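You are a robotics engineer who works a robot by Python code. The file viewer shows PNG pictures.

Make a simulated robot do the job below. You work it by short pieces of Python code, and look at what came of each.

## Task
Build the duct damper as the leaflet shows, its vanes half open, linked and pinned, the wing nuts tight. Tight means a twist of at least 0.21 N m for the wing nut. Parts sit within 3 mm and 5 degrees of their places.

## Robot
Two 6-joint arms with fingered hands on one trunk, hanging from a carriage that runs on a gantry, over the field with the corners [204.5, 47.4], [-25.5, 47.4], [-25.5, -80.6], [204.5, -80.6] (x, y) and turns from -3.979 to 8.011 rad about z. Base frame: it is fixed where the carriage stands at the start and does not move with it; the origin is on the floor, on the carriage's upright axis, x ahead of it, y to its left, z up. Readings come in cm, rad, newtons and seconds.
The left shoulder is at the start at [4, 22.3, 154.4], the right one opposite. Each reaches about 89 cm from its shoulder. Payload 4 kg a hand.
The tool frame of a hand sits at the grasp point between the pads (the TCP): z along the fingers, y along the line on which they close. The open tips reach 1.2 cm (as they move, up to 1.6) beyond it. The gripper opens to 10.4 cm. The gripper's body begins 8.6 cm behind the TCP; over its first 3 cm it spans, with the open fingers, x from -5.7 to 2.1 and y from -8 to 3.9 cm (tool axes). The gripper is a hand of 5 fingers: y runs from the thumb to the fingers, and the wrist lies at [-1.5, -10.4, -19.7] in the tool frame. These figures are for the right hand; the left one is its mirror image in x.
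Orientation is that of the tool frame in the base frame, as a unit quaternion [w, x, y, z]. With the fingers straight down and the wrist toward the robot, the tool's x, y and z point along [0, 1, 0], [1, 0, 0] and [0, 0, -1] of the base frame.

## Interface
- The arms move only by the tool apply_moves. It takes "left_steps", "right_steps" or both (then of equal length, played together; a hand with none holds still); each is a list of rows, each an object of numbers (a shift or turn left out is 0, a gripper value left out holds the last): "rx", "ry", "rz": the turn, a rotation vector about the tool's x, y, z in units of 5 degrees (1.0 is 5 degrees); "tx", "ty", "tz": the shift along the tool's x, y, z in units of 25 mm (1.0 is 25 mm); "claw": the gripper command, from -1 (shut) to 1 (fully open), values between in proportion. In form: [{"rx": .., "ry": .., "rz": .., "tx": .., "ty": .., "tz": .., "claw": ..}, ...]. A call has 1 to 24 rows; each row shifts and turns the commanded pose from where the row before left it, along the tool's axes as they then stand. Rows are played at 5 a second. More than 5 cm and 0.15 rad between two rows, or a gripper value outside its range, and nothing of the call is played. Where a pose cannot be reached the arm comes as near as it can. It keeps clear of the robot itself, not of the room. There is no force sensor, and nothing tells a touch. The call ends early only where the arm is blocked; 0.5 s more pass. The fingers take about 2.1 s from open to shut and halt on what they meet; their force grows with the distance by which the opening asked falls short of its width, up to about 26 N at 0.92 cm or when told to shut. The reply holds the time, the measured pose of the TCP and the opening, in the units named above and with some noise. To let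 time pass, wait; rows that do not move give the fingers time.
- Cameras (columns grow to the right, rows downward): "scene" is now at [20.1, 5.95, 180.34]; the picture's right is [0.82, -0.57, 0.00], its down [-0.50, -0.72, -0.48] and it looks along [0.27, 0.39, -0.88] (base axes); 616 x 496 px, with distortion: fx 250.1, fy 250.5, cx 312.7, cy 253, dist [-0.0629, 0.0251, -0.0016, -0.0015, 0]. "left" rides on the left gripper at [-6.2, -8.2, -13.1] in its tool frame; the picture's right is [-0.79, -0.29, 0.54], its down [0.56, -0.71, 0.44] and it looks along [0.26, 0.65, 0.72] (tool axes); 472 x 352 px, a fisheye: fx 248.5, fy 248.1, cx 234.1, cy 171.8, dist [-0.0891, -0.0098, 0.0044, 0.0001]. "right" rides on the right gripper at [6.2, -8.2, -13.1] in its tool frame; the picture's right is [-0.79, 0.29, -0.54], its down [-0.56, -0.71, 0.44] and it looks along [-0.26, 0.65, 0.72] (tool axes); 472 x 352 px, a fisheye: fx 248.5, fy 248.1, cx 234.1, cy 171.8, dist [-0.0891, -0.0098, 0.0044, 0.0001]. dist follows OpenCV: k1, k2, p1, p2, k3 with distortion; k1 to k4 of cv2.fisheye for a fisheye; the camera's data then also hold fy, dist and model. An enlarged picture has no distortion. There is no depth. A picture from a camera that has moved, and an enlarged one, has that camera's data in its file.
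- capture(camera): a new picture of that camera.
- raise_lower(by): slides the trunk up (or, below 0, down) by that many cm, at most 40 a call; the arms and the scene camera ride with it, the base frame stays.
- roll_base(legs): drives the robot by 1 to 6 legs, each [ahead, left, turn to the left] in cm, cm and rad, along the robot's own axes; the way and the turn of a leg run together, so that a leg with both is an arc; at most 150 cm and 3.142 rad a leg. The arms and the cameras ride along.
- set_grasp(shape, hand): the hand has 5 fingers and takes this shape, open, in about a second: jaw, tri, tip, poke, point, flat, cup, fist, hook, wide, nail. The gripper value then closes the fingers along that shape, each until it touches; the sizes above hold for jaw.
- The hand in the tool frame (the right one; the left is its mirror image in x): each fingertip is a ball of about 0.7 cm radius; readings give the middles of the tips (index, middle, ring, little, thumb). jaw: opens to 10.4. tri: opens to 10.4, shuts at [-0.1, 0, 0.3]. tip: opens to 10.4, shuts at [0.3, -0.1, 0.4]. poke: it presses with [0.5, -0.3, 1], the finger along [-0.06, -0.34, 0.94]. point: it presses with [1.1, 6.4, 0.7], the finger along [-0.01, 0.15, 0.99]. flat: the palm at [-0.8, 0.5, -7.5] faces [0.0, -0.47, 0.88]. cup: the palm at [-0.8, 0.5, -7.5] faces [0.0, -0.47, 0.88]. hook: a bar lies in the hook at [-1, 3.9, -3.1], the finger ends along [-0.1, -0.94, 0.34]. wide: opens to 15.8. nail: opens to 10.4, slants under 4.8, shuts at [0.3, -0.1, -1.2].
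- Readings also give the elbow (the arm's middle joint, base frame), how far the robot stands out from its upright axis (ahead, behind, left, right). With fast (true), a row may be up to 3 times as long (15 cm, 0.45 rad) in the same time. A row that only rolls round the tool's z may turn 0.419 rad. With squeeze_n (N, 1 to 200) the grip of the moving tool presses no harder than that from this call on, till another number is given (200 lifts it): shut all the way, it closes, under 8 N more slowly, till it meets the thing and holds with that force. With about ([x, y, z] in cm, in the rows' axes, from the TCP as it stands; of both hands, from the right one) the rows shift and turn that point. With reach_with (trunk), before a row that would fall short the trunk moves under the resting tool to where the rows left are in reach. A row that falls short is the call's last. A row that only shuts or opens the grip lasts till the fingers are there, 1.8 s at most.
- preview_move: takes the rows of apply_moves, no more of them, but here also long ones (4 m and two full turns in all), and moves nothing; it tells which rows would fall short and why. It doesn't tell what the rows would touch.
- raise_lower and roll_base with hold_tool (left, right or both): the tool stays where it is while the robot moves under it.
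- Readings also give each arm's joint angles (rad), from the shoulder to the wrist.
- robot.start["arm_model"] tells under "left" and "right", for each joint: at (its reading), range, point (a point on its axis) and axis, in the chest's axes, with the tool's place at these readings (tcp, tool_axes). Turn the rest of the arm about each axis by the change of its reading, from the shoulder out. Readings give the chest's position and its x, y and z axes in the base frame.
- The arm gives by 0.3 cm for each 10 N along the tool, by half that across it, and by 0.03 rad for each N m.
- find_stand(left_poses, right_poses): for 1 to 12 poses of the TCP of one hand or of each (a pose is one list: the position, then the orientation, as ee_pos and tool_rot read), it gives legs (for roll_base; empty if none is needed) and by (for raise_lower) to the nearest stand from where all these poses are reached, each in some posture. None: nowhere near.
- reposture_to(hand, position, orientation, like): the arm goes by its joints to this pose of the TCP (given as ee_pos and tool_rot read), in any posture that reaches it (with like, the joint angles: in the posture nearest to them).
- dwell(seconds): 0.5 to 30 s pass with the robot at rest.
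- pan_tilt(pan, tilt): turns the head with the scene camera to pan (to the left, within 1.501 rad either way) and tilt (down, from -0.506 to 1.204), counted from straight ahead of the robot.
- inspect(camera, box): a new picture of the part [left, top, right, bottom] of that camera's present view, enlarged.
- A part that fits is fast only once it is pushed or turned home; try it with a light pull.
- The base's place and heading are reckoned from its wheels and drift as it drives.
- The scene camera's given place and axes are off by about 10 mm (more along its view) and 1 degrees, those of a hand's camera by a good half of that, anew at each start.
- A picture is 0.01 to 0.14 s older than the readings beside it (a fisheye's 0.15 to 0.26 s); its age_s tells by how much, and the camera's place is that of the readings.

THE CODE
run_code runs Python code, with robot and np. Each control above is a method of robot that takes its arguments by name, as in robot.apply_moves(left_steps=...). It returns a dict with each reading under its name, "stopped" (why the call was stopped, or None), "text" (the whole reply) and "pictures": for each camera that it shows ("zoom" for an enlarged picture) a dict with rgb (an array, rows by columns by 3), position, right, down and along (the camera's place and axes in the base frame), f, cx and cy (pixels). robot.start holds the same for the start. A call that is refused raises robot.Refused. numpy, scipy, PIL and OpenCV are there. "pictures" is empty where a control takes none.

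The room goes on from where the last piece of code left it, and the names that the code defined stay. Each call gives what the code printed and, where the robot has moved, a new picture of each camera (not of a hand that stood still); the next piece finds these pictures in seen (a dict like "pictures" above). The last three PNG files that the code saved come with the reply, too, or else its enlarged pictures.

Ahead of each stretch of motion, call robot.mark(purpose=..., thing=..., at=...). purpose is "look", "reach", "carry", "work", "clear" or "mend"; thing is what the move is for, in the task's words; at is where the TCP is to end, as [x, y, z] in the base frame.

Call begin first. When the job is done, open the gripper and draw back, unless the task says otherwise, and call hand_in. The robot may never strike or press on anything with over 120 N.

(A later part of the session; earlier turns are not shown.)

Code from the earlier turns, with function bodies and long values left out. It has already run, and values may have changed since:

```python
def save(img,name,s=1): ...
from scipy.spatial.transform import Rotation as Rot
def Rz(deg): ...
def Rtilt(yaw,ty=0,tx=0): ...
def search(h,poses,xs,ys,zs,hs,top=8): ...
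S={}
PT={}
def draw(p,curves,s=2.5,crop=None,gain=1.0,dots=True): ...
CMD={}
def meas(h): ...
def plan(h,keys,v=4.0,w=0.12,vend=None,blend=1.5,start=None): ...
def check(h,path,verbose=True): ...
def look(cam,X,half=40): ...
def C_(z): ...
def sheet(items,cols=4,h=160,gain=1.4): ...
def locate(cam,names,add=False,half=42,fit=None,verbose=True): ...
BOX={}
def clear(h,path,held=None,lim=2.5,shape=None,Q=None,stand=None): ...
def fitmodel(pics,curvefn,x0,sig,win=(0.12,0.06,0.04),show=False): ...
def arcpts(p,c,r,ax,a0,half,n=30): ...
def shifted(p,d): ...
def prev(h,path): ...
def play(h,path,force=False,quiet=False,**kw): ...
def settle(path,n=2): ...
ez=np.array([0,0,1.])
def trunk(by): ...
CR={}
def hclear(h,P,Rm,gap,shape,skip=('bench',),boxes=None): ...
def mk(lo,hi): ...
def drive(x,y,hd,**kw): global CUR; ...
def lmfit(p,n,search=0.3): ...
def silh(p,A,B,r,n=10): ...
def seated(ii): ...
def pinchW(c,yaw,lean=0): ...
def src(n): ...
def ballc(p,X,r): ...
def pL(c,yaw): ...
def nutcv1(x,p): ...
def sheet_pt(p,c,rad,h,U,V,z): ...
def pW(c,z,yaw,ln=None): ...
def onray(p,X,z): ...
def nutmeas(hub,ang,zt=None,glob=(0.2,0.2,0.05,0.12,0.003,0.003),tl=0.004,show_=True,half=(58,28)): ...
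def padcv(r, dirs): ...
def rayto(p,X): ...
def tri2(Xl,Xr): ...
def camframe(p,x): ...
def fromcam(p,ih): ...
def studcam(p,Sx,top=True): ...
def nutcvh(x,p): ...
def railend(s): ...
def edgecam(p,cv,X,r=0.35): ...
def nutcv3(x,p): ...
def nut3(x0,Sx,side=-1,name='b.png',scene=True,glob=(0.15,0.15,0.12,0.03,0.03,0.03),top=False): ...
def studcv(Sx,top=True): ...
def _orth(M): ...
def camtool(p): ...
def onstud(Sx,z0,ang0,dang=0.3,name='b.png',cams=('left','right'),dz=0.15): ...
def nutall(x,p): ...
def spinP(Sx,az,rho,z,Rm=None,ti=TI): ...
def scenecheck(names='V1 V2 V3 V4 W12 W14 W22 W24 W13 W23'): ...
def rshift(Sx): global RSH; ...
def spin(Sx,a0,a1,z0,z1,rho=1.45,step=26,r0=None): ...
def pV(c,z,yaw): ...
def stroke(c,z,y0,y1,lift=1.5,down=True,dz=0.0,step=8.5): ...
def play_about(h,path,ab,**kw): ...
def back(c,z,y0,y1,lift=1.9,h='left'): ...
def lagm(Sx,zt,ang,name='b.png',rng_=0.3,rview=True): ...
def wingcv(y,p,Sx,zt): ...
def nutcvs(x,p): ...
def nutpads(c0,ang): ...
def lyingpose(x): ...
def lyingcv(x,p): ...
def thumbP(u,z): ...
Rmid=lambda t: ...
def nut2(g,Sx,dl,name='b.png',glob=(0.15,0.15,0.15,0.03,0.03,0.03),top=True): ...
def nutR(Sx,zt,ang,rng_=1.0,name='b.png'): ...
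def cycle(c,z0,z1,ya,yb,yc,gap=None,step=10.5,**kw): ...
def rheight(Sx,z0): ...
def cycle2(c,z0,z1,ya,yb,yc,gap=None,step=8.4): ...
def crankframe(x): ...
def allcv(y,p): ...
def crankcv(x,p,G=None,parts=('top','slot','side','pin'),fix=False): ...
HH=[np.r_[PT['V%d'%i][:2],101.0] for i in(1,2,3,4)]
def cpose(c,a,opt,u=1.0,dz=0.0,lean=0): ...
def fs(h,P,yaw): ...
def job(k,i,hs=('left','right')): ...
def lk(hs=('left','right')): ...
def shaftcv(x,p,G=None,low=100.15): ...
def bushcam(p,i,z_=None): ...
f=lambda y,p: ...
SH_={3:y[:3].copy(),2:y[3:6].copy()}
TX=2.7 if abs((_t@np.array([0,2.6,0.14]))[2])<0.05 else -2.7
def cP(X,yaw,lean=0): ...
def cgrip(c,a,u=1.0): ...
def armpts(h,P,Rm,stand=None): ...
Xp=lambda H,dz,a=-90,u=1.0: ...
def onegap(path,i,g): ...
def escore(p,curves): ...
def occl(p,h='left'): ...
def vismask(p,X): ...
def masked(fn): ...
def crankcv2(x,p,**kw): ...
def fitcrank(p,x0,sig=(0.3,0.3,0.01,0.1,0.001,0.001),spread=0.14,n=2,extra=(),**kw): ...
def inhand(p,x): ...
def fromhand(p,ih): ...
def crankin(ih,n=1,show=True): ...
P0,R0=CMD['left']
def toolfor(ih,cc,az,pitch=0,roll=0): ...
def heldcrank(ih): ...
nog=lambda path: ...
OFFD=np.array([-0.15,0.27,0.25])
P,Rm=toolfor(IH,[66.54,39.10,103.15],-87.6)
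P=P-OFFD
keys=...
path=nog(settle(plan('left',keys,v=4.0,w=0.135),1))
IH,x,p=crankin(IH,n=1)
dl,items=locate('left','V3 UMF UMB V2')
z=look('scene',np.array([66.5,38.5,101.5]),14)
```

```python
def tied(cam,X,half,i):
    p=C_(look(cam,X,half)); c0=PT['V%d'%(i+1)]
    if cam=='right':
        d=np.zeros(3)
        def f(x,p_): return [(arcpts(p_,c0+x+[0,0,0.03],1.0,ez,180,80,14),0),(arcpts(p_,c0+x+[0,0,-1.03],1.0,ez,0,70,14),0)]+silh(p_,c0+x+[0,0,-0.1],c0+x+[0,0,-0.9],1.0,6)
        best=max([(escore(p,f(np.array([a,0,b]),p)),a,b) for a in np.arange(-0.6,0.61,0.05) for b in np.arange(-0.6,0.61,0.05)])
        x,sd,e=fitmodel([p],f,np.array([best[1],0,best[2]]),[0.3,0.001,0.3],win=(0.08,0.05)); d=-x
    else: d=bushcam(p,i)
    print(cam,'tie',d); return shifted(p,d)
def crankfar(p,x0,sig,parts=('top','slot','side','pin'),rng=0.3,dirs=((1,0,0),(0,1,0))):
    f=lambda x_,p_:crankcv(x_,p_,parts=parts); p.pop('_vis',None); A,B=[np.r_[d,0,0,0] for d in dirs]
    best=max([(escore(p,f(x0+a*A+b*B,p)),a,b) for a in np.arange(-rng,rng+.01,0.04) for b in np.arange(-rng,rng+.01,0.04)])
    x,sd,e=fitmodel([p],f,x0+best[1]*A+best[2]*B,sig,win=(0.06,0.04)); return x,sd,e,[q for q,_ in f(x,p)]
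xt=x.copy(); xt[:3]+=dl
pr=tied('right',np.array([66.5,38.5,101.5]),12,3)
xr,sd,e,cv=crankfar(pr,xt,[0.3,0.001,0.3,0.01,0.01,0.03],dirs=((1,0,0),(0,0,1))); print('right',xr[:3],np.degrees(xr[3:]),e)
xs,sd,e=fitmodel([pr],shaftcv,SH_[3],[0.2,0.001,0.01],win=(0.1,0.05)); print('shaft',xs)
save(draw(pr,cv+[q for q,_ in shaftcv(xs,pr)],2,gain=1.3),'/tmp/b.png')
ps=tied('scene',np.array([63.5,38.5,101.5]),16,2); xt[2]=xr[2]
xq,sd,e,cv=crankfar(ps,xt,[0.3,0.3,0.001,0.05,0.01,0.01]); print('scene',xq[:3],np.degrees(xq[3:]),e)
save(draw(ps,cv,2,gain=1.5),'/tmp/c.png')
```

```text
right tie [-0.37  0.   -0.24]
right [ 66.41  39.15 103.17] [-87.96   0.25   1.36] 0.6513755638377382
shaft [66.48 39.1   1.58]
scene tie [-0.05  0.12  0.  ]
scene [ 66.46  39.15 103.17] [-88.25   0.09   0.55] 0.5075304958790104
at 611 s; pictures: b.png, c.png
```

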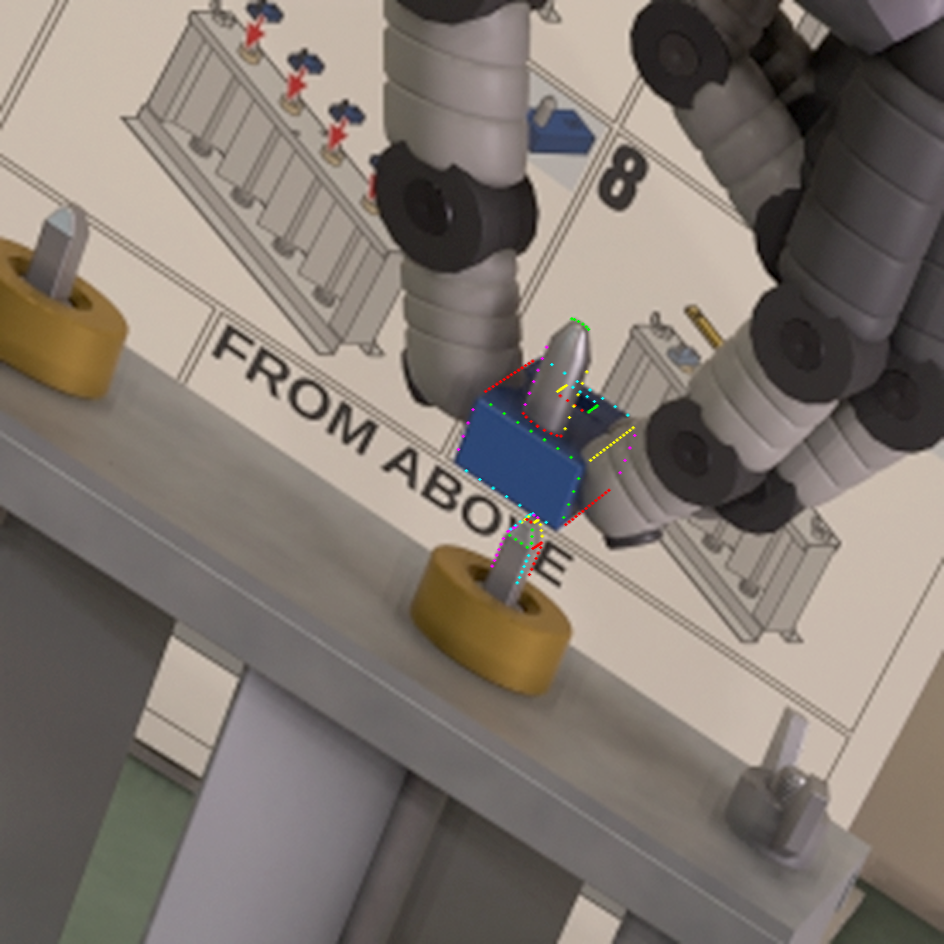

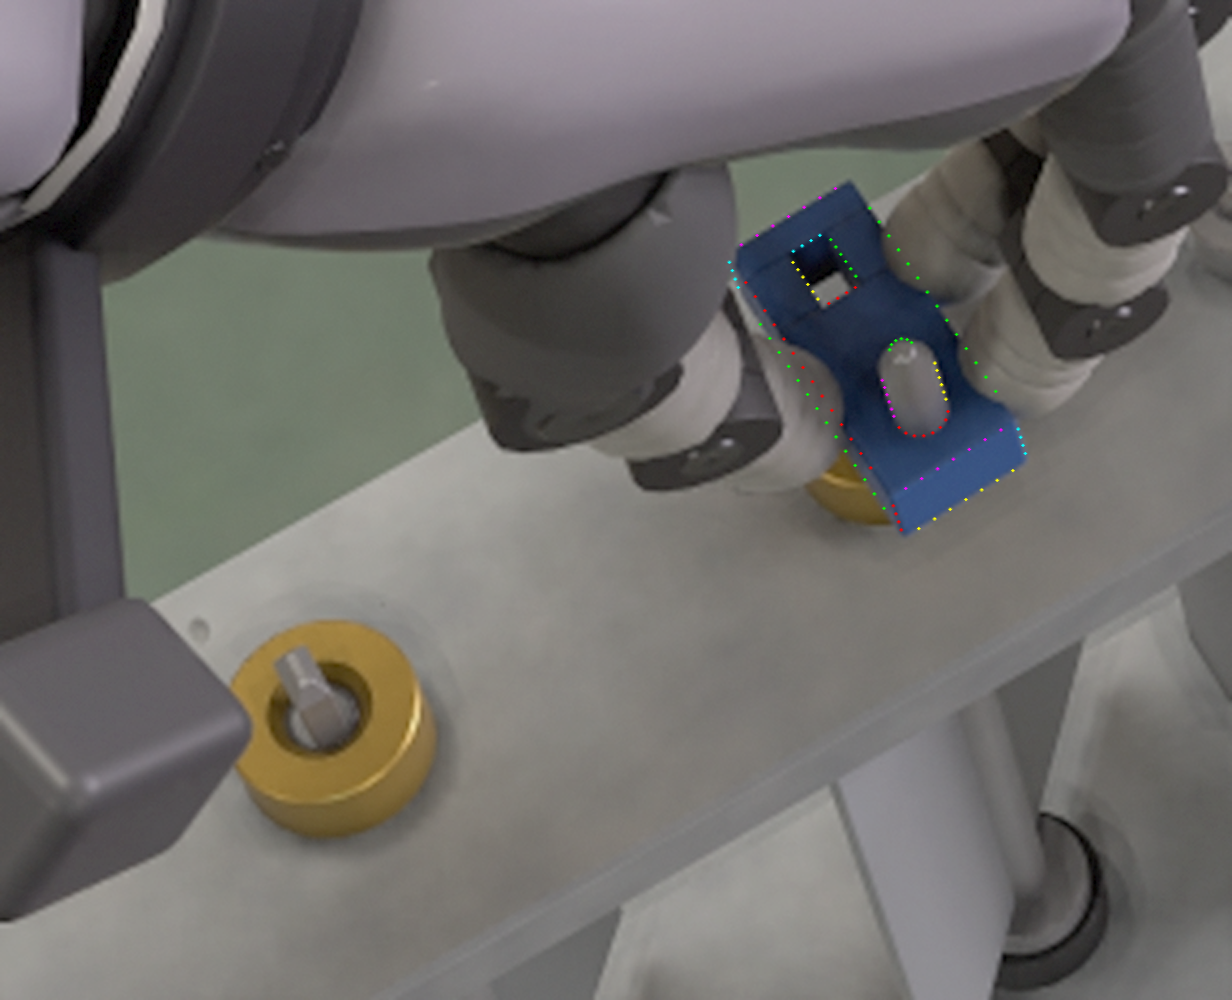

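```python
P0,R0=CMD['left']; P=P0+[0.08,-0.04,0]
play('left',[(P+[0,0,-d],R0,None) for d in (0.45,0.85,1.15,1.45,1.45)])
IH0=IH; IH,x,p=crankin(IH,n=1)
dl,items=locate('left','V3 UMF UMB V2'); xt=x.copy(); xt[:3]+=dl; print('true crank',xt[:3])
pr=tied('right',np.array([66.5,38.5,101.5]),12,3)
xr,sd,e,cv=crankfar(pr,xt,[0.3,0.001,0.3,0.01,0.03,0.03],dirs=((1,0,0),(0,0,1))); print('right',xr[:3],np.degrees(xr[3:]),e)
save(draw(pr,cv,1.5,gain=1.3),'/tmp/b.png')
z=look('scene',np.array([66.5,38.5,101.5]),10); save(z['rgb'],'/tmp/c.png',1.5)
```

```text
left t 611.8 P [ 66.9   37.79 101.87] dP [-0.12  0.35  0.12] dR [-0.2   0.28 -0.37] gap 0.81 chest z 152.93
crank [ 66.55  39.1  101.68] [-87.25   0.61   0.49] sd [0.02 0.01 0.03] [0.23 0.18 0.22] 0.62 in hand [ 1.32 -0.31  0.21] tips in crank [[1.98, 1.21, -0.15], [0.35, 1.34, -0.11], [1.07, -1.42, -0.06]]
poor V2 0.031 0.7166666666666667
locate left [-0.01  0.08  0.09] sd [0.01 0.03 0.06] res {'V3': 0.129, 'UMF': 0.109, 'UMB': 0.26}
true crank [ 66.54  39.19 101.78]
right tie [-0.36  0.   -0.2 ]
right [ 66.45  39.19 101.74] [-88.02   0.11   0.95] 0.5854503207190725
at 612 s; pictures: scene, left, a.png, b.png, c.png
```

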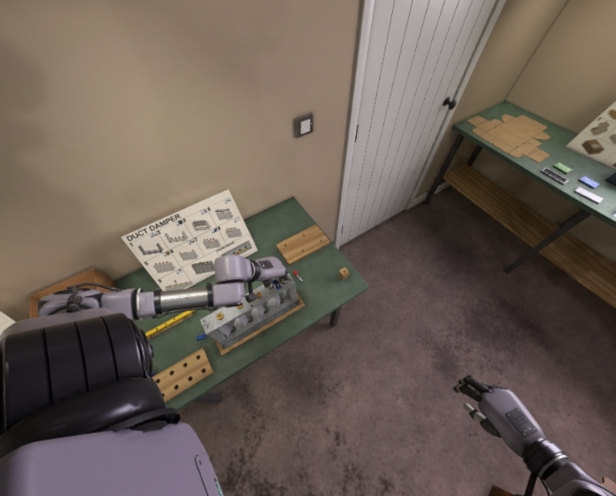

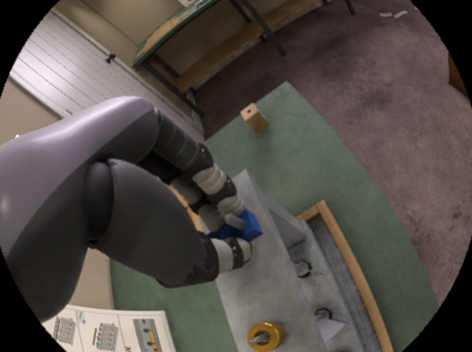

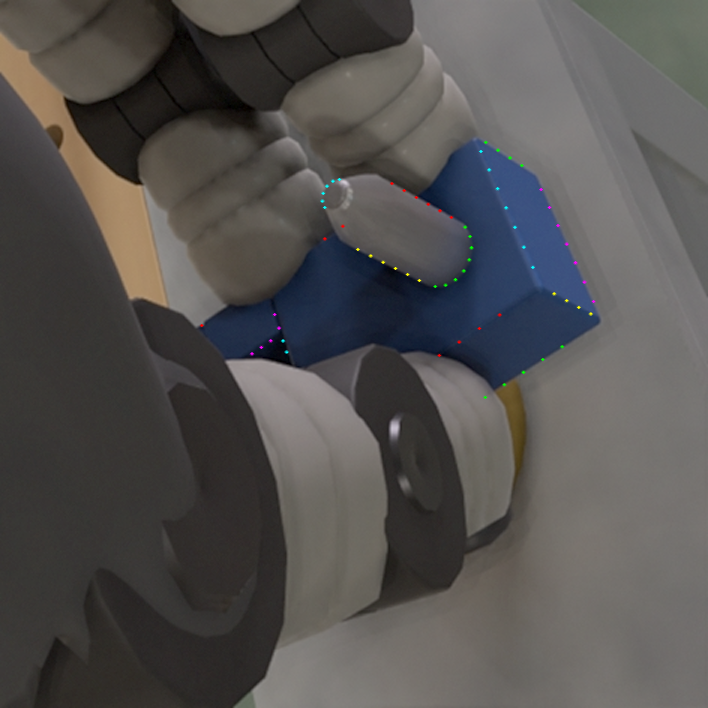

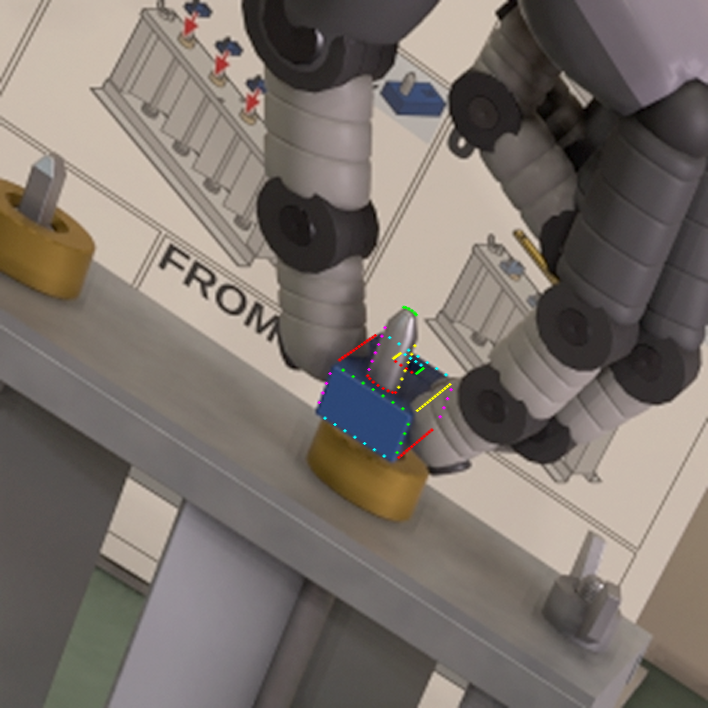

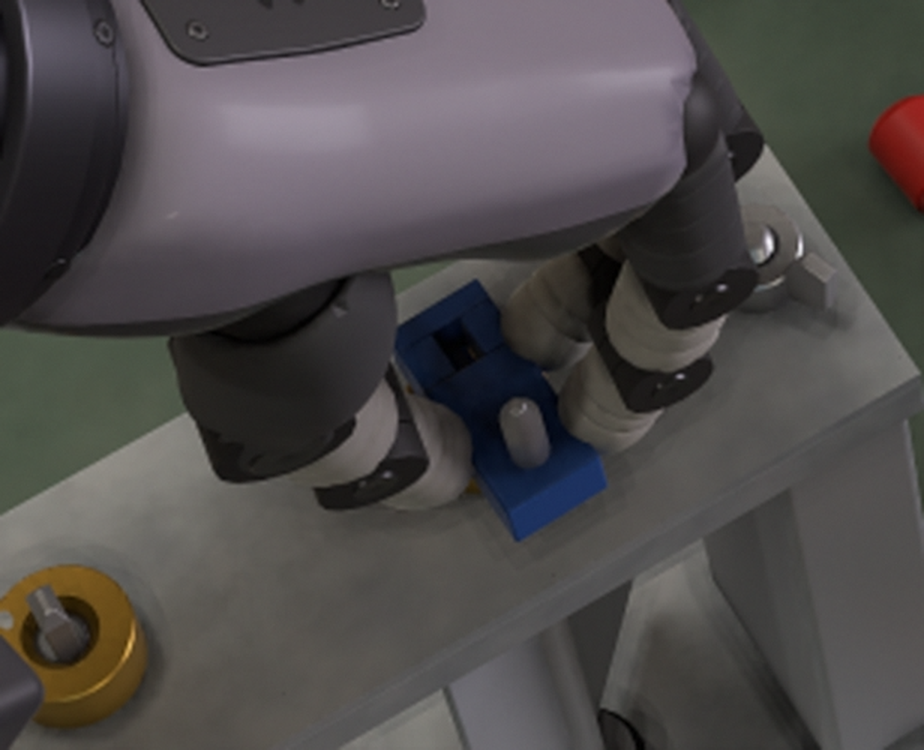

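```python
def about_z(P,Rm,c,deg): c=np.r_[c[:2],0]; return c+Rz(deg)@(P-c),Rz(deg)@Rm
robot.mark(purpose='work',thing='crank 1',at=[66.8,37.8,101.1])
P0,R0=CMD['left']; cs=P0+R0@IH[0]
path=[]
for d,t in ((0.3,0.8),(0.55,1.6),(0.75,2.2),(0.88,2.2),(0.88,2.2)):
    P,Rm=about_z(P0,R0,cs,-t); path.append((P-[0,0,d],Rm,None))
play('left',path)
IH,x,p=crankin(IH,n=1)
dl,items=locate('left','V3 UMF V2'); xt=x.copy(); xt[:3]+=dl; print('true crank',xt[:3])
pr=tied('right',np.array([63.5,38.5,101]),16,2); xt[1]=39.1
xr,sd,e,cv=crankfar(pr,xt,[0.3,0.001,0.3,0.01,0.03,0.03],dirs=((1,0,0),(0,0,1))); print('right',xr[:3],np.degrees(xr[3:]),e)
save(draw(pr,cv,2,gain=1.3),'/tmp/b.png')
z=look('scene',np.array([66.5,38.5,101.5]),10); save(z['rgb'],'/tmp/c.png',1.5)
```

```text
left t 612.9 P [ 66.79  37.69 101.3 ] dP [-0.18  0.26  0.43] dR [-0.4   0.23 -0.53] gap 0.88 chest z 152.94
crank [ 66.67  39.03 101.07] [-89.24   1.63   0.03] sd [0.02 0.01 0.03] [0.21 0.19 0.22] 0.52 in hand [ 1.31 -0.33  0.14] tips in crank [[1.98, 1.23, -0.18], [0.35, 1.36, -0.17], [1.05, -1.4, -0.12]]
poor UMF 0.013 0.6166666666666667
poor V2 0.034 0.7166666666666667
locate left [-0.15 -0.   -0.01] sd [0.02 0.05 0.09] res {'V3': 0.005}
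true crank [ 66.51  39.03 101.07]
right tie [-0.23  0.   -0.14]
right [ 66.59  39.1  101.17] [-89.23   3.46   0.98] 0.6202635410239415
at 613 s; pictures: scene, left, a.png, b.png, c.png
```

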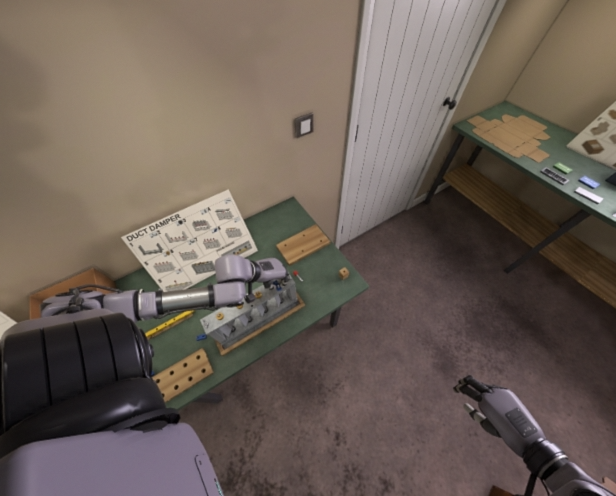

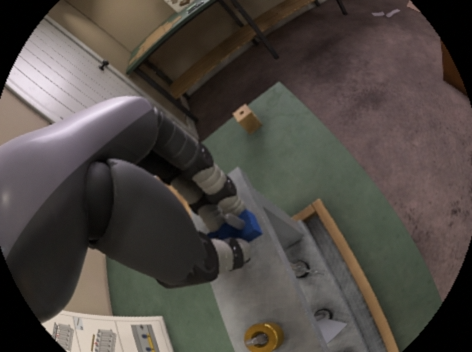

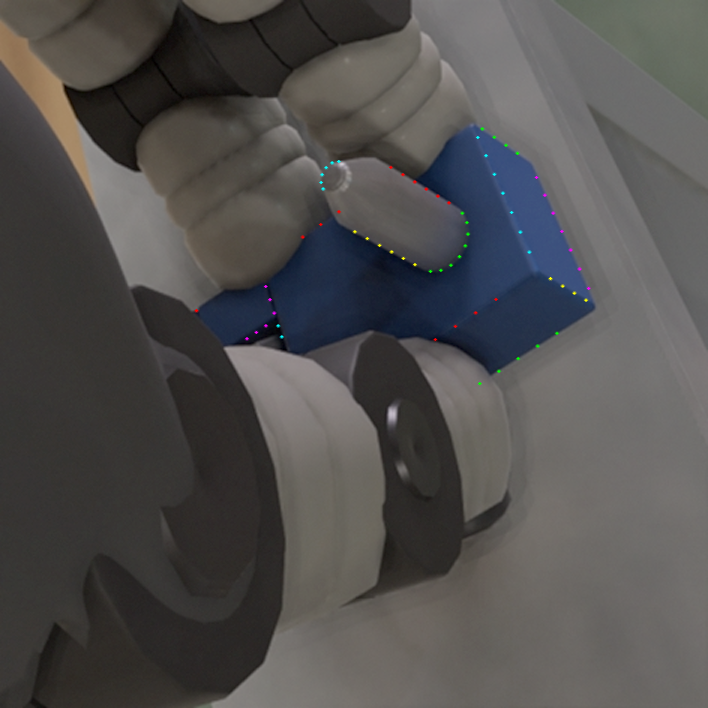

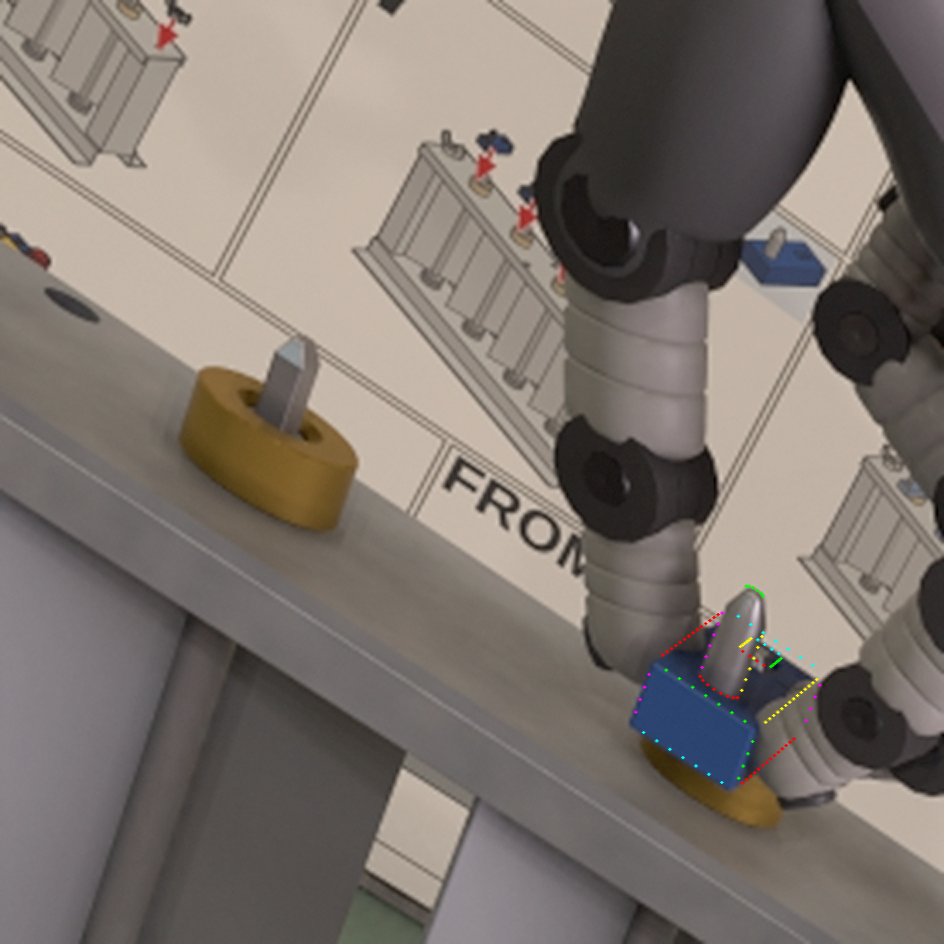

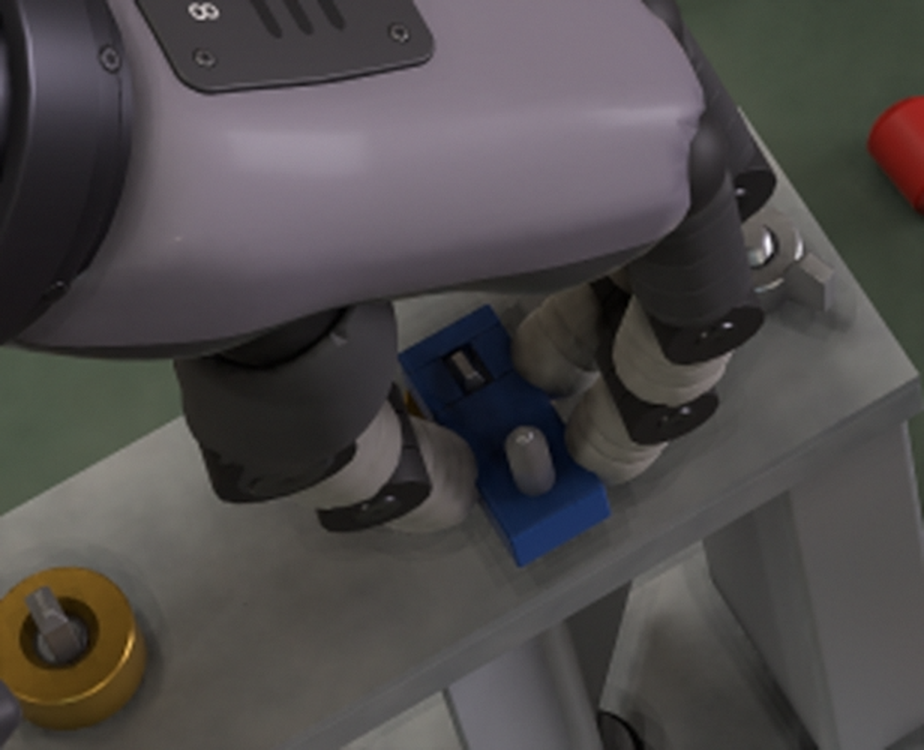

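```python
robot.mark(purpose='clear',thing='crank 1',at=[66.8,37.8,106])
P0,R0=CMD['left']
path=[(P0+[0,0,0.15],R0,None),(P0+[0,0,0.15],R0,2.7),(P0+[0,0,0.9],R0,None),(P0+[0,0,2.4],R0,None),(P0+[0,0,4.0],R0,None),(P0+[0,0,4.7],R0,None)]
check('left',path); play('left',path)
ps=tied('scene',np.array([63.5,38.5,101.5]),16,2); xt=np.r_[66.54,39.1,101.07,-np.pi/2,0,0]
xq,sd,e,cv=crankfar(ps,xt,[0.3,0.3,0.001,0.05,0.01,0.01]); print('scene',xq[:3],np.degrees(xq[3:]),e)
save(draw(ps,cv,1.5,gain=1.5),'/tmp/c.png')
pr=tied('right',np.array([66.5,38.5,101]),9,3)
xr,sd,e,cv=crankfar(pr,xq,[0.3,0.001,0.3,0.01,0.03,0.03],dirs=((1,0,0),(0,0,1))); print('right',xr[:3],np.degrees(xr[3:]),e)
save(draw(pr,[],2,gain=1.3),'/tmp/b.png')
```

```text
rows 6 err 0.01 margins [0.36 0.93 0.43 2.51 1.41 2.24] min|q6| 0.55 max dq [0.06 0.09 0.04 0.06 0.02 0.14] end q [-0.79  1.    2.08  0.2  -0.55  0.76]
left t 615.7 P [ 66.78  37.75 105.72] dP [-0.19  0.32  0.15] dR [-0.24  0.39 -0.61] gap 2.76 chest z 152.93
scene tie [-0.06  0.13  0.  ]
scene [ 66.5   39.04 101.07] [-90.87   3.59   0.57] 0.5420809593487543
right tie [ 0.1  -0.   -0.06]
right [ 66.88  39.04 101.16] [-90.91   4.54   1.57] 0.6455742621298733
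at 616 s; pictures: scene, left, c.png, b.png
```

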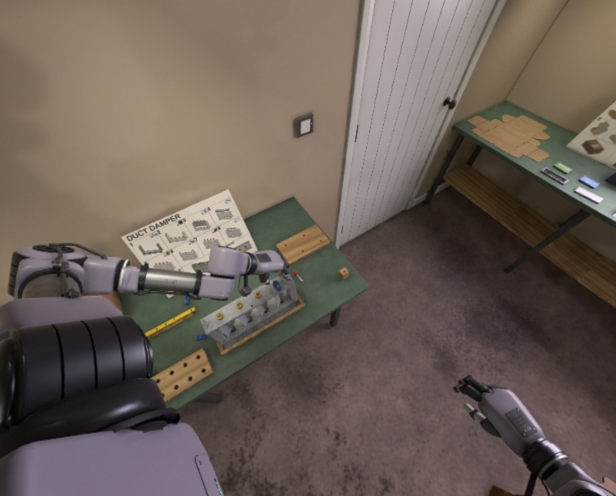

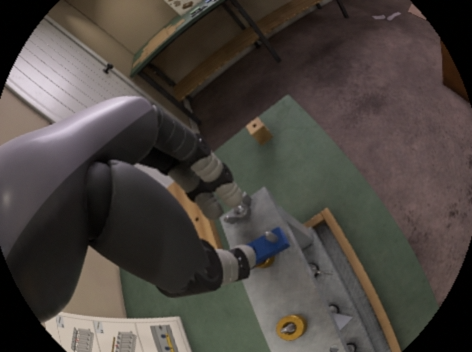

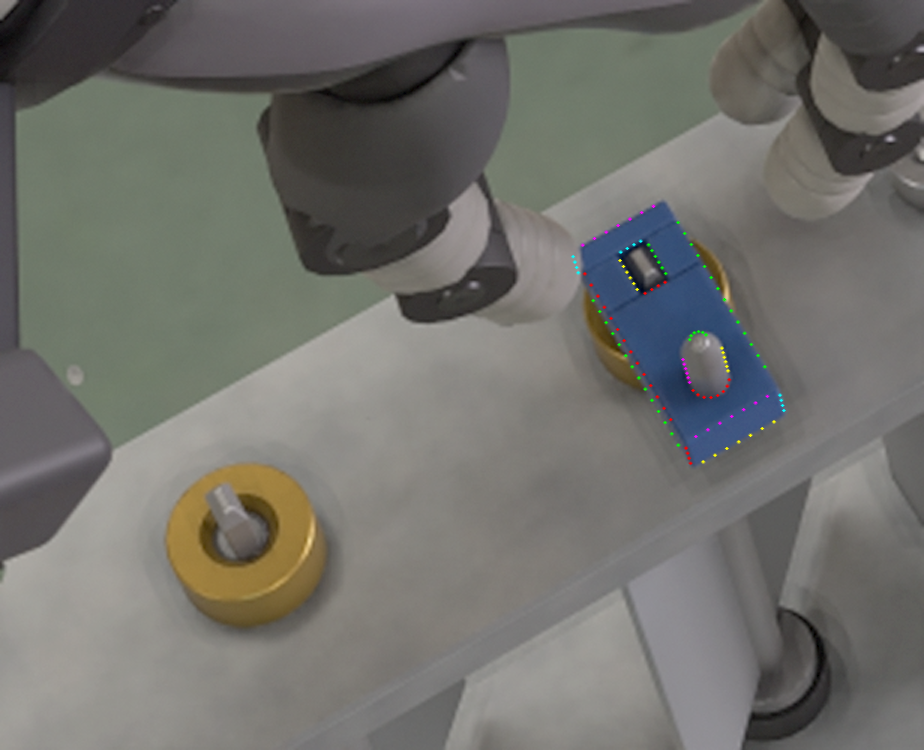

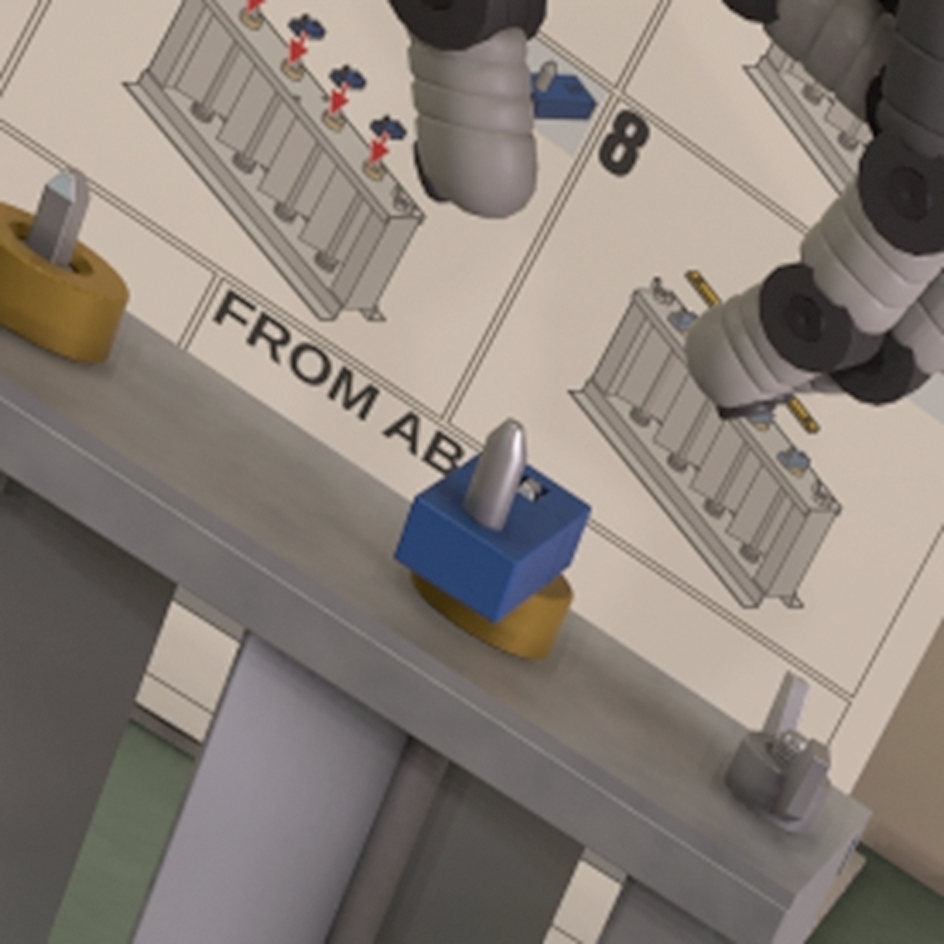

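```python
pl=C_(look('left',np.array([66.54,38.1,100.8]),36)); dl,items=locate('left','V3 UMF V2'); pl=shifted(pl,dl)
xl,sd,e=fitcrank(pl,np.r_[66.54,39.06,101.1,-np.pi/2,0.06,0],sig=(0.3,0.3,0.1,0.1,0.08,0.08),n=1); print(xl[:3],np.degrees(xl[3:]),np.degrees(sd[3:]),e)
save(draw(pl,pl['cv'],2,gain=1.4),'/tmp/a.png')
pr=C_(look('right',np.array([66.5,38.5,101]),9))
xr,sd,e,cv=crankfar(pr,xl,[0.3,0.001,0.3,0.02,0.1,0.05],dirs=((1,0,0),(0,0,1)),rng=0.6); print('right',xr[:3],np.degrees(xr[3:]),np.degrees(sd[3:]),e)
c0=PT['V4']+xr[:3]-xl[:3]
f=lambda x,p_:[(arcpts(p_,c0+x+[0,0,-1.03],1.0,ez,0,80,24),0)]+silh(p_,c0+x+[0,0,-0.6],c0+x+[0,0,-0.95],1.0,5)
xb,sd,e=fitmodel([pr],f,np.zeros(3),[0.3,0.001,0.3],win=(0.15,0.08,0.05)); print('bush base',c0+xb+[0,0,-1.03],'crank top over rail',xr[2]-(c0[2]+xb[2]-1.03))
save(draw(pr,cv+[q for q,_ in f(xb,pr)],2,gain=1.3),'/tmp/b.png')
```

```text
poor V2 0.037 0.6666666666666666
locate left [-0.29 -0.1  -0.15] sd [0.01 0.03 0.07] res {'V3': 0.038, 'UMF': 0.031}
[ 66.44  39.02 101.2 ] [-90.42   4.74   1.34] [0.15 0.17 0.19] 0.66487760285427
right [ 66.8   39.02 101.26] [-90.8    4.41   1.56] [0.13 0.18 0.23] 0.453704664585862
bush base [66.88 39.08 98.96] crank top over rail 2.292212352068418
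at 616 s; pictures: a.png, b.png
```

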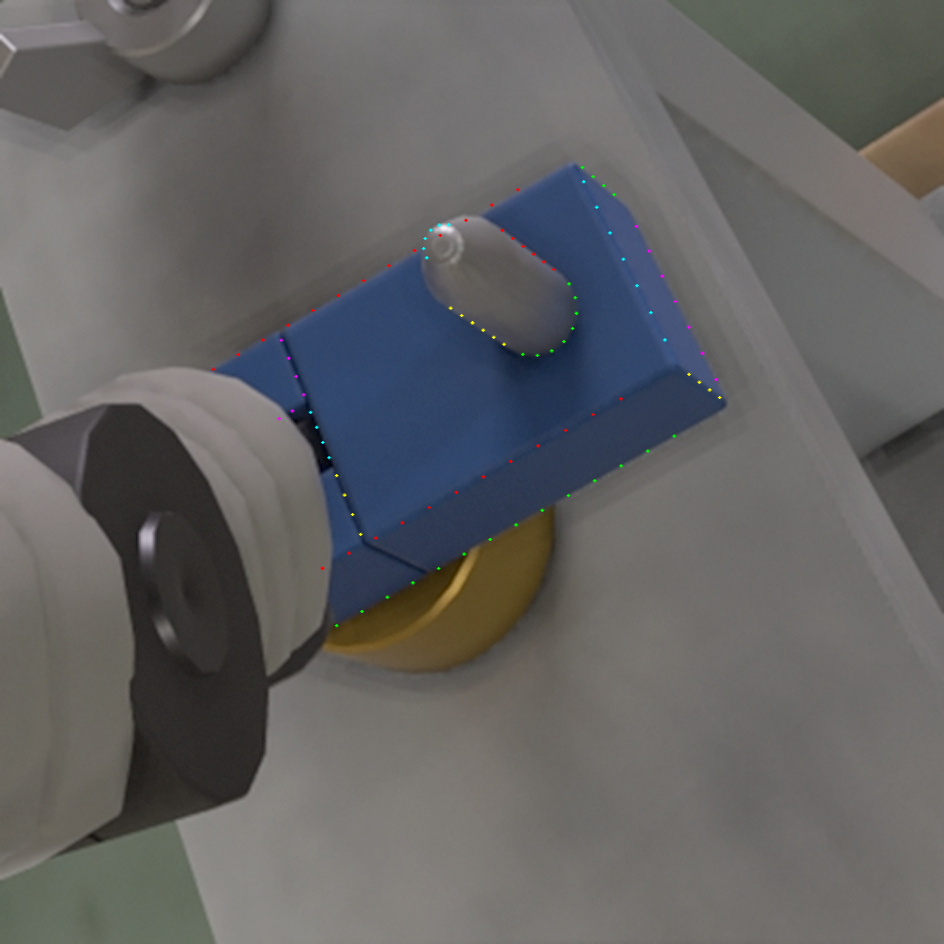

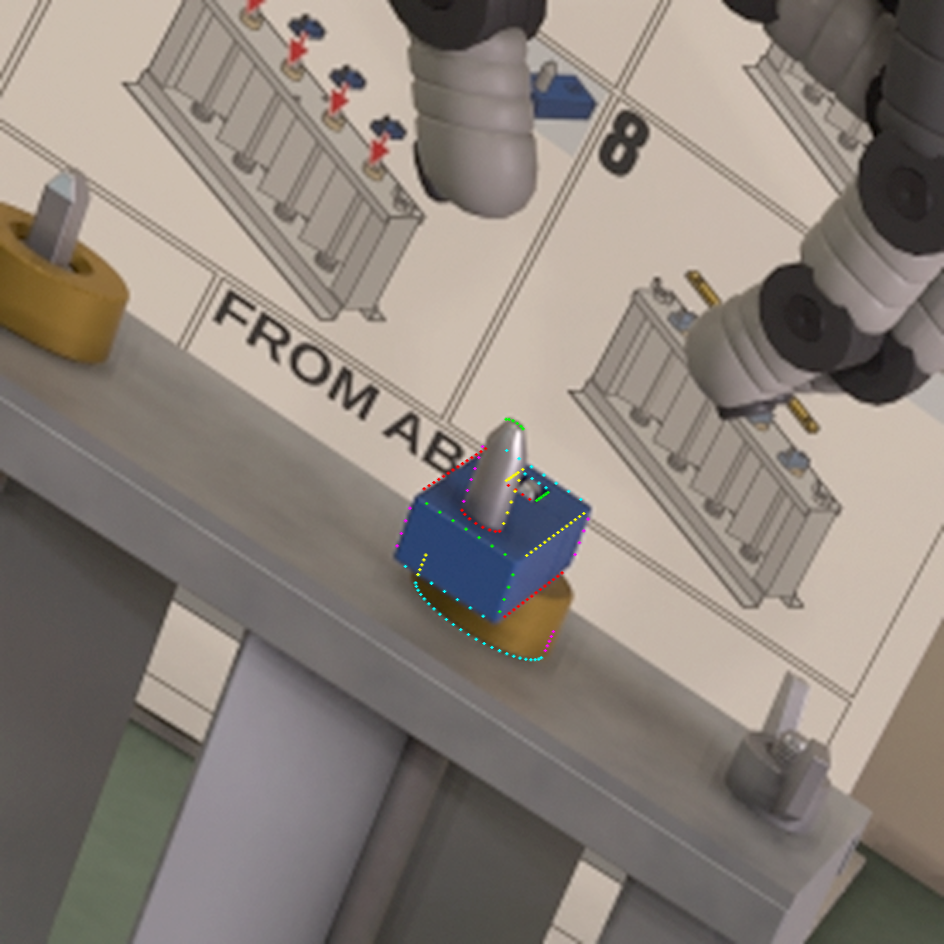

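```python
BOX['crank4']=mk([65.7,36.2,99.9],[67.4,39.9,101.2]); BOX['cpin4']=mk([66.2,36.5,101],[66.9,37.3,102.7])
BOX['nutR']=mk([70.4,37.5,98.8],[72.5,40.8,100.7]); BOX['nutL']=mk([39.9,37.4,98.8],[41.5,40.8,100.7])
poses=[]; names=[]
for n,lean in (('C2',0),('C3',0),('C4',6)):
    c,a=CR[n]; poses+=[cP(cgrip(c,a),a+90,lean),cP(cgrip(c,a)+[0,0,5],a+90,lean)]; names+=[n,n+'h']
for i in (0,2):
    poses+=[cP(Xp(HH[i],0),0,0),cP(Xp(HH[i],4),0,0)]; names+=['S%d'%i,'S%dh'%i]
poses+=[cP([23.9,55.2,83.5],90),cP([23.9,55.2,88],90),cP([56.07,37,101.4],90),cP([56.07,37,105],90)]
print(names)
search('left',poses,range(-24,9,3),range(2,17,3),(141,144,147,150,153),(-30,-20,-10,0),top=8)
search('left',poses[:10],range(-24,9,3),range(2,17,3),(141,144,147,150,153),(-30,-20,-10,0),top=5)
c,a=CR['C4']
for lean in (0,3,6,9):
  for dy in (0,-6,6):
    for u in (1.0,1.3):
        P,Rm=cP(cgrip(c,a,u),a+90+dy,lean); print(lean,dy,u,hclear('left',P,Rm,2.7,'tri'),end=' | ')
  print()
```

```text
['C2', 'C2h', 'C3', 'C3h', 'C4', 'C4h', 'S0', 'S0h', 'S2', 'S2h']
(-12, 5, 144, -10) 0.21 [0.5 0.5 0.2 0.2 0.5 0.4 0.6 0.6 0.5 0.5 0.6 0.5 0.2 0.3]
(-15, 11, 147, -20) 0.2 [0.3 0.2 0.3 0.2 0.6 0.6 0.7 0.6 0.6 0.6 0.6 0.5 0.2 0.3]
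(-15, 8, 147, -20) 0.2 [0.4 0.3 0.2 0.2 0.5 0.6 0.7 0.6 0.6 0.7 0.6 0.5 0.2 0.4]
(-12, 8, 144, -10) 0.2 [0.5 0.4 0.3 0.2 0.5 0.4 0.5 0.6 0.4 0.5 0.5 0.5 0.2 0.2]
(-12, 8, 141, -10) 0.19 [0.4 0.3 0.3 0.2 0.5 0.4 0.6 0.5 0.5 0.5 0.5 0.4 0.2 0.2]
(-12, 11, 150, -20) 0.18 [0.3 0.2 0.2 0.2 0.6 0.7 0.7 0.6 0.6 0.6 0.5 0.6 0.3 0.3]
(-15, 14, 153, -30) 0.17 [0.2 0.2 0.2 0.3 0.3 0.8 0.7 0.7 0.7 0.8 0.5 0.6 0.3 0.4]
(-6, 11, 153, -20) 0.17 [0.4 0.2 0.2 0.2 0.7 0.8 0.6 0.5 0.6 0.6 0.5 0.5 0.3 0.3]
(-18, 11, 141, -10) 0.35 [0.6 0.5 0.4 0.4 0.4 0.3 0.4 0.4 0.4 0.4]
(-18, 8, 141, -10) 0.34 [0.6 0.6 0.4 0.4 0.4 0.3 0.5 0.5 0.4 0.4]
(-24, 14, 141, -20) 0.34 [0.4 0.4 0.4 0.4 0.5 0.5 0.6 0.6 0.3 0.5]
(-18, 11, 144, -10) 0.34 [0.5 0.6 0.3 0.4 0.3 0.4 0.4 0.4 0.4 0.4]
(-15, 8, 144, -10) 0.33 [0.5 0.5 0.3 0.3 0.5 0.4 0.5 0.5 0.4 0.4]
0 0 1.0 (0.4, 'palm-postL') | 0 0 1.3 (0.7, 'palm-postL') | 0 -6 1.0 (0.4, 'palm-postL') | 0 -6 1.3 (0.7, 'palm-postL') | 0 6 1.0 (0.2, 'palm-postL') | 0 6 1.3 (0.5, 'palm-postL') | 
3 0 1.0 (0.9, 'fingers-postL') | 3 0 1.3 (0.9, 'fingers-board8') | 3 -6 1.0 (0.8, 'fingers-board8') | 3 -6 1.3 (0.8, 'fingers-board8') | 3 6 1.0 (0.6, 'fingers-postL') | 3 6 1.3 (0.9, 'fingers-postL') | 
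6 0 1.0 (0.9, 'fingers-board8') | 6 0 1.3 (0.9, 'fingers-board8') | 6 -6 1.0 (0.8, 'fingers-board8') | 6 -6 1.3 (0.8, 'fingers-board8') | 6 6 1.0 (0.8, 'fingers-postL') | 6 6 1.3 (1.0, 'fingers-board8') | 
9 0 1.0 (0.9, 'fingers-board8') | 9 0 1.3 (0.9, 'fingers-board8') | 9 -6 1.0 (0.8, 'fingers-board8') | 9 -6 1.3 (0.8, 'fingers-board8') | 9 6 1.0 (0.9, 'fingers-board8') | 9 6 1.3 (0.9, 'fingers-board8') |
at 616 s; pictures: none, as the robot has not moved
```

```python
robot.mark(purpose='reach',thing='crank 2',at=[34.1,61.0,83.2])
r=drive(-12,5,-10)
print(meas('left')[0],meas('right')[0])
P,Rm=meas('left'); print(hclear('left',P-[0,0,9],Rm,2.7,'tri'))
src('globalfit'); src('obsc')
```

```text
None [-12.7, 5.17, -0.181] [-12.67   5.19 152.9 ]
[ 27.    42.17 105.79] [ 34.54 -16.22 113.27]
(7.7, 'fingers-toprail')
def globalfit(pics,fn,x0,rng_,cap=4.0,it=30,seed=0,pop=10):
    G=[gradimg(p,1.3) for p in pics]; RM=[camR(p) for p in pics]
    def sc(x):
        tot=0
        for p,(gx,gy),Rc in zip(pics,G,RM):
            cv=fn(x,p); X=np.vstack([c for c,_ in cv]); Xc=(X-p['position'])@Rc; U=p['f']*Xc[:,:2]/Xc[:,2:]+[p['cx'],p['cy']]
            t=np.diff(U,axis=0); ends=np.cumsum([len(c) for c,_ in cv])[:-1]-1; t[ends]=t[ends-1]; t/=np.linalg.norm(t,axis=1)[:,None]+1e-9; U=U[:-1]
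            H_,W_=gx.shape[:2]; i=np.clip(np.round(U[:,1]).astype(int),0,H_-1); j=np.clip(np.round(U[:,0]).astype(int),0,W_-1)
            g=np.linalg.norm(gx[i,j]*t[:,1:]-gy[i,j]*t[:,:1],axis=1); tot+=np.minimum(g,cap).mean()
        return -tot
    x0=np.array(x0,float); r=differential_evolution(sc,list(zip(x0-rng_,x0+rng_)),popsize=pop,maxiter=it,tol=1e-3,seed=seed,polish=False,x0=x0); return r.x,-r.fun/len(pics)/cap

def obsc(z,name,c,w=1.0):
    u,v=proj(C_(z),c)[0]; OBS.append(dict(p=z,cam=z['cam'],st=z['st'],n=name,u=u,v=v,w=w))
at 619 s; pictures: scene, right, left
```

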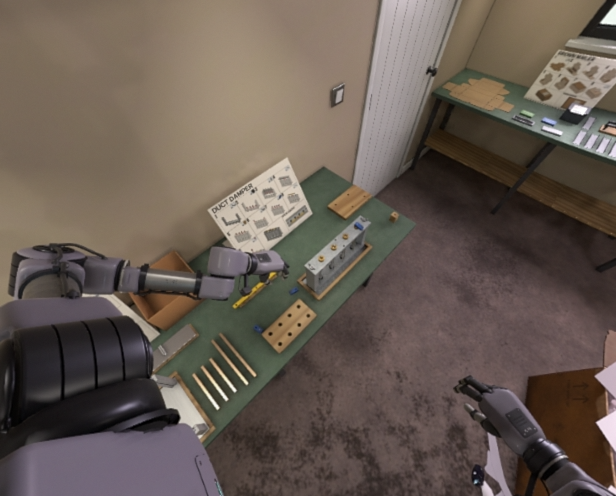

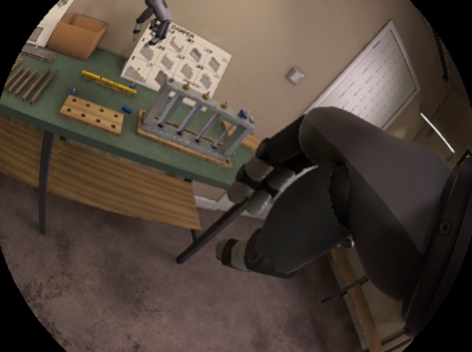

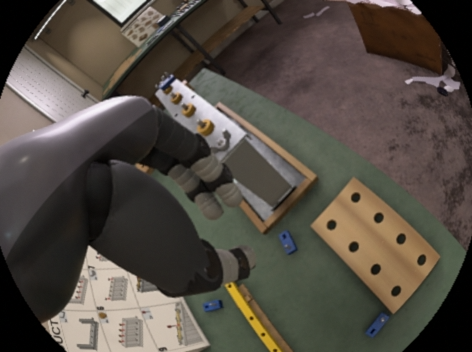

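```python
def survey(cam,names,half,search=0.6):
    out={}
    for n in names.split():
        p=C_(look(cam,PT[n],half)); c,r,e,ok=lmfit(p,n,search); print(cam,n,(c-PT[n])[:2],round(e,3),round(ok,2))
        if e<0.04 and ok>0.6: out[n]=c
    return out
o1=survey('left','W11 W13 W14 W21 W22 W24 V1 V2 V3',24,0.9)
o2=survey('scene','W11 W14 W21 W24 V1 V2 V3 UMF',8,0.9)
```

```text
left W11 [-0.05  0.28] 0.006 1.0
left W13 [-0.06  0.25] 0.003 1.0
left W14 [-0.08  0.26] 0.002 1.0
left W21 [-0.04  0.25] 0.005 1.0
left W22 [-0.05  0.27] 0.004 1.0
left W24 [-0.07  0.28] 0.003 1.0
left V1 [0.   0.19] 0.008 0.97
left V2 [-0.02  0.18] 0.013 0.88
left V3 [-0.09  0.21] 0.017 0.83
scene W11 [-0.14 -0.09] 0.003 1.0
scene W14 [-0.13 -0.11] 0.004 1.0
scene W21 [-0.14 -0.09] 0.004 1.0
scene W24 [-0.14 -0.09] 0.004 1.0
scene V1 [-0.02 -0.13] 0.004 1.0
scene V2 [-0.   -0.15] 0.004 1.0
scene V3 [-0.02 -0.13] 0.006 0.95
scene UMF [-0.05 -0.19] 0.004 1.0
at 619 s; pictures: 3058_zoom.png, 3060_zoom.png, 3062_zoom.png
```

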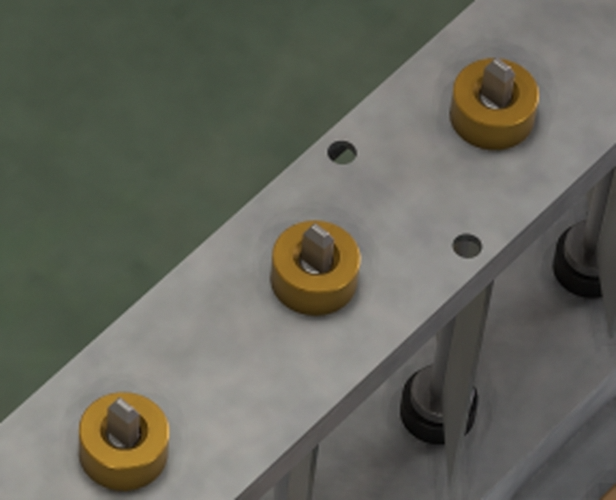

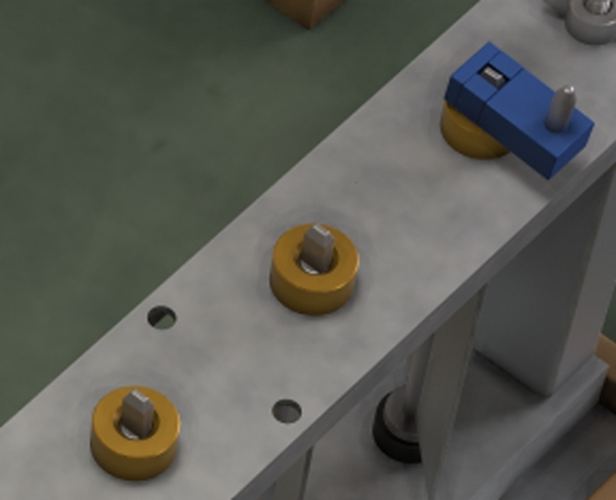

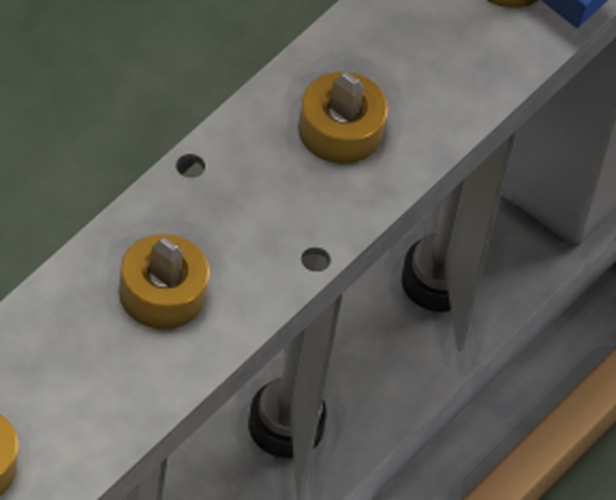

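```python
items=[]; DL=np.array([0.06,-0.26,0])
for n in ('C2','C3','C4'):
    c,a=CR[n]; p=shifted(C_(look('left',cgrip(c,a),18)),DL); f=lambda x_,p_:crankcv(x_,p_)
    best=max([(escore(p,f(np.r_[c[0]+u,c[1]+v,83,np.radians(a+da),0,0],p)),u,v,da) for u in np.arange(-0.5,0.51,0.06) for v in np.arange(-0.5,0.51,0.06) for da in (-8,-4,0,4,8)])
    x,sd,e=fitmodel([p],f,np.r_[c[0]+best[1],c[1]+best[2],83,np.radians(a+best[3]),0,0],[0.3,0.3,0.001,0.1,0.001,0.001],win=(0.08,0.05)); print(n,x[:3],np.degrees(x[3]),e,best[0]); CR[n]=(x[:3].copy(),np.degrees(x[3]))
    items.append((p,[q for q,_ in f(x,p)],cgrip(c,a),2.6))
for i in (0,1,2):
    p=C_(look('scene',HH[i],6)); p=shifted(p,bushcam(p,i))
    x,sd,e=fitmodel([p],shaftcv,np.r_[HH[i][:2],np.pi/2],[0.1,0.1,0.2],win=(0.08,0.05,0.04)); print(i,x[:2],np.degrees(x[2]),np.degrees(sd[2]),e); SH_['s%d'%i]=x
    items.append((p,[q for q,_ in shaftcv(x,p)],HH[i]-[0,0,0.5],1.3))
save(sheet(items,3,200),'/tmp/a.png')
p=shifted(C_(look('left',np.array([27,55.2,83.9]),55)),DL); save(p['rgb'],'/tmp/b.png',2)
```

```text
C2 [34.54 61.87 83.  ] 249.2227650912676 0.5239101575204654 13.865621
C3 [13.32 42.66 83.  ] 282.29816995572867 0.6649923314947914 13.736402
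C4 [34.95 43.12 83.  ] 165.81723642470945 0.4886373783948594 12.898838
0 [45.51 39.11] 89.72410116380333 1.3982980440862451 0.7835700044960208
1 [52.53 39.07] 89.19960541124826 1.2252924023727219 0.787216048081731
2 [59.56 39.08] 89.75798226295267 1.3112721106898848 0.5466748593690175
at 619 s; pictures: a.png, b.png
```

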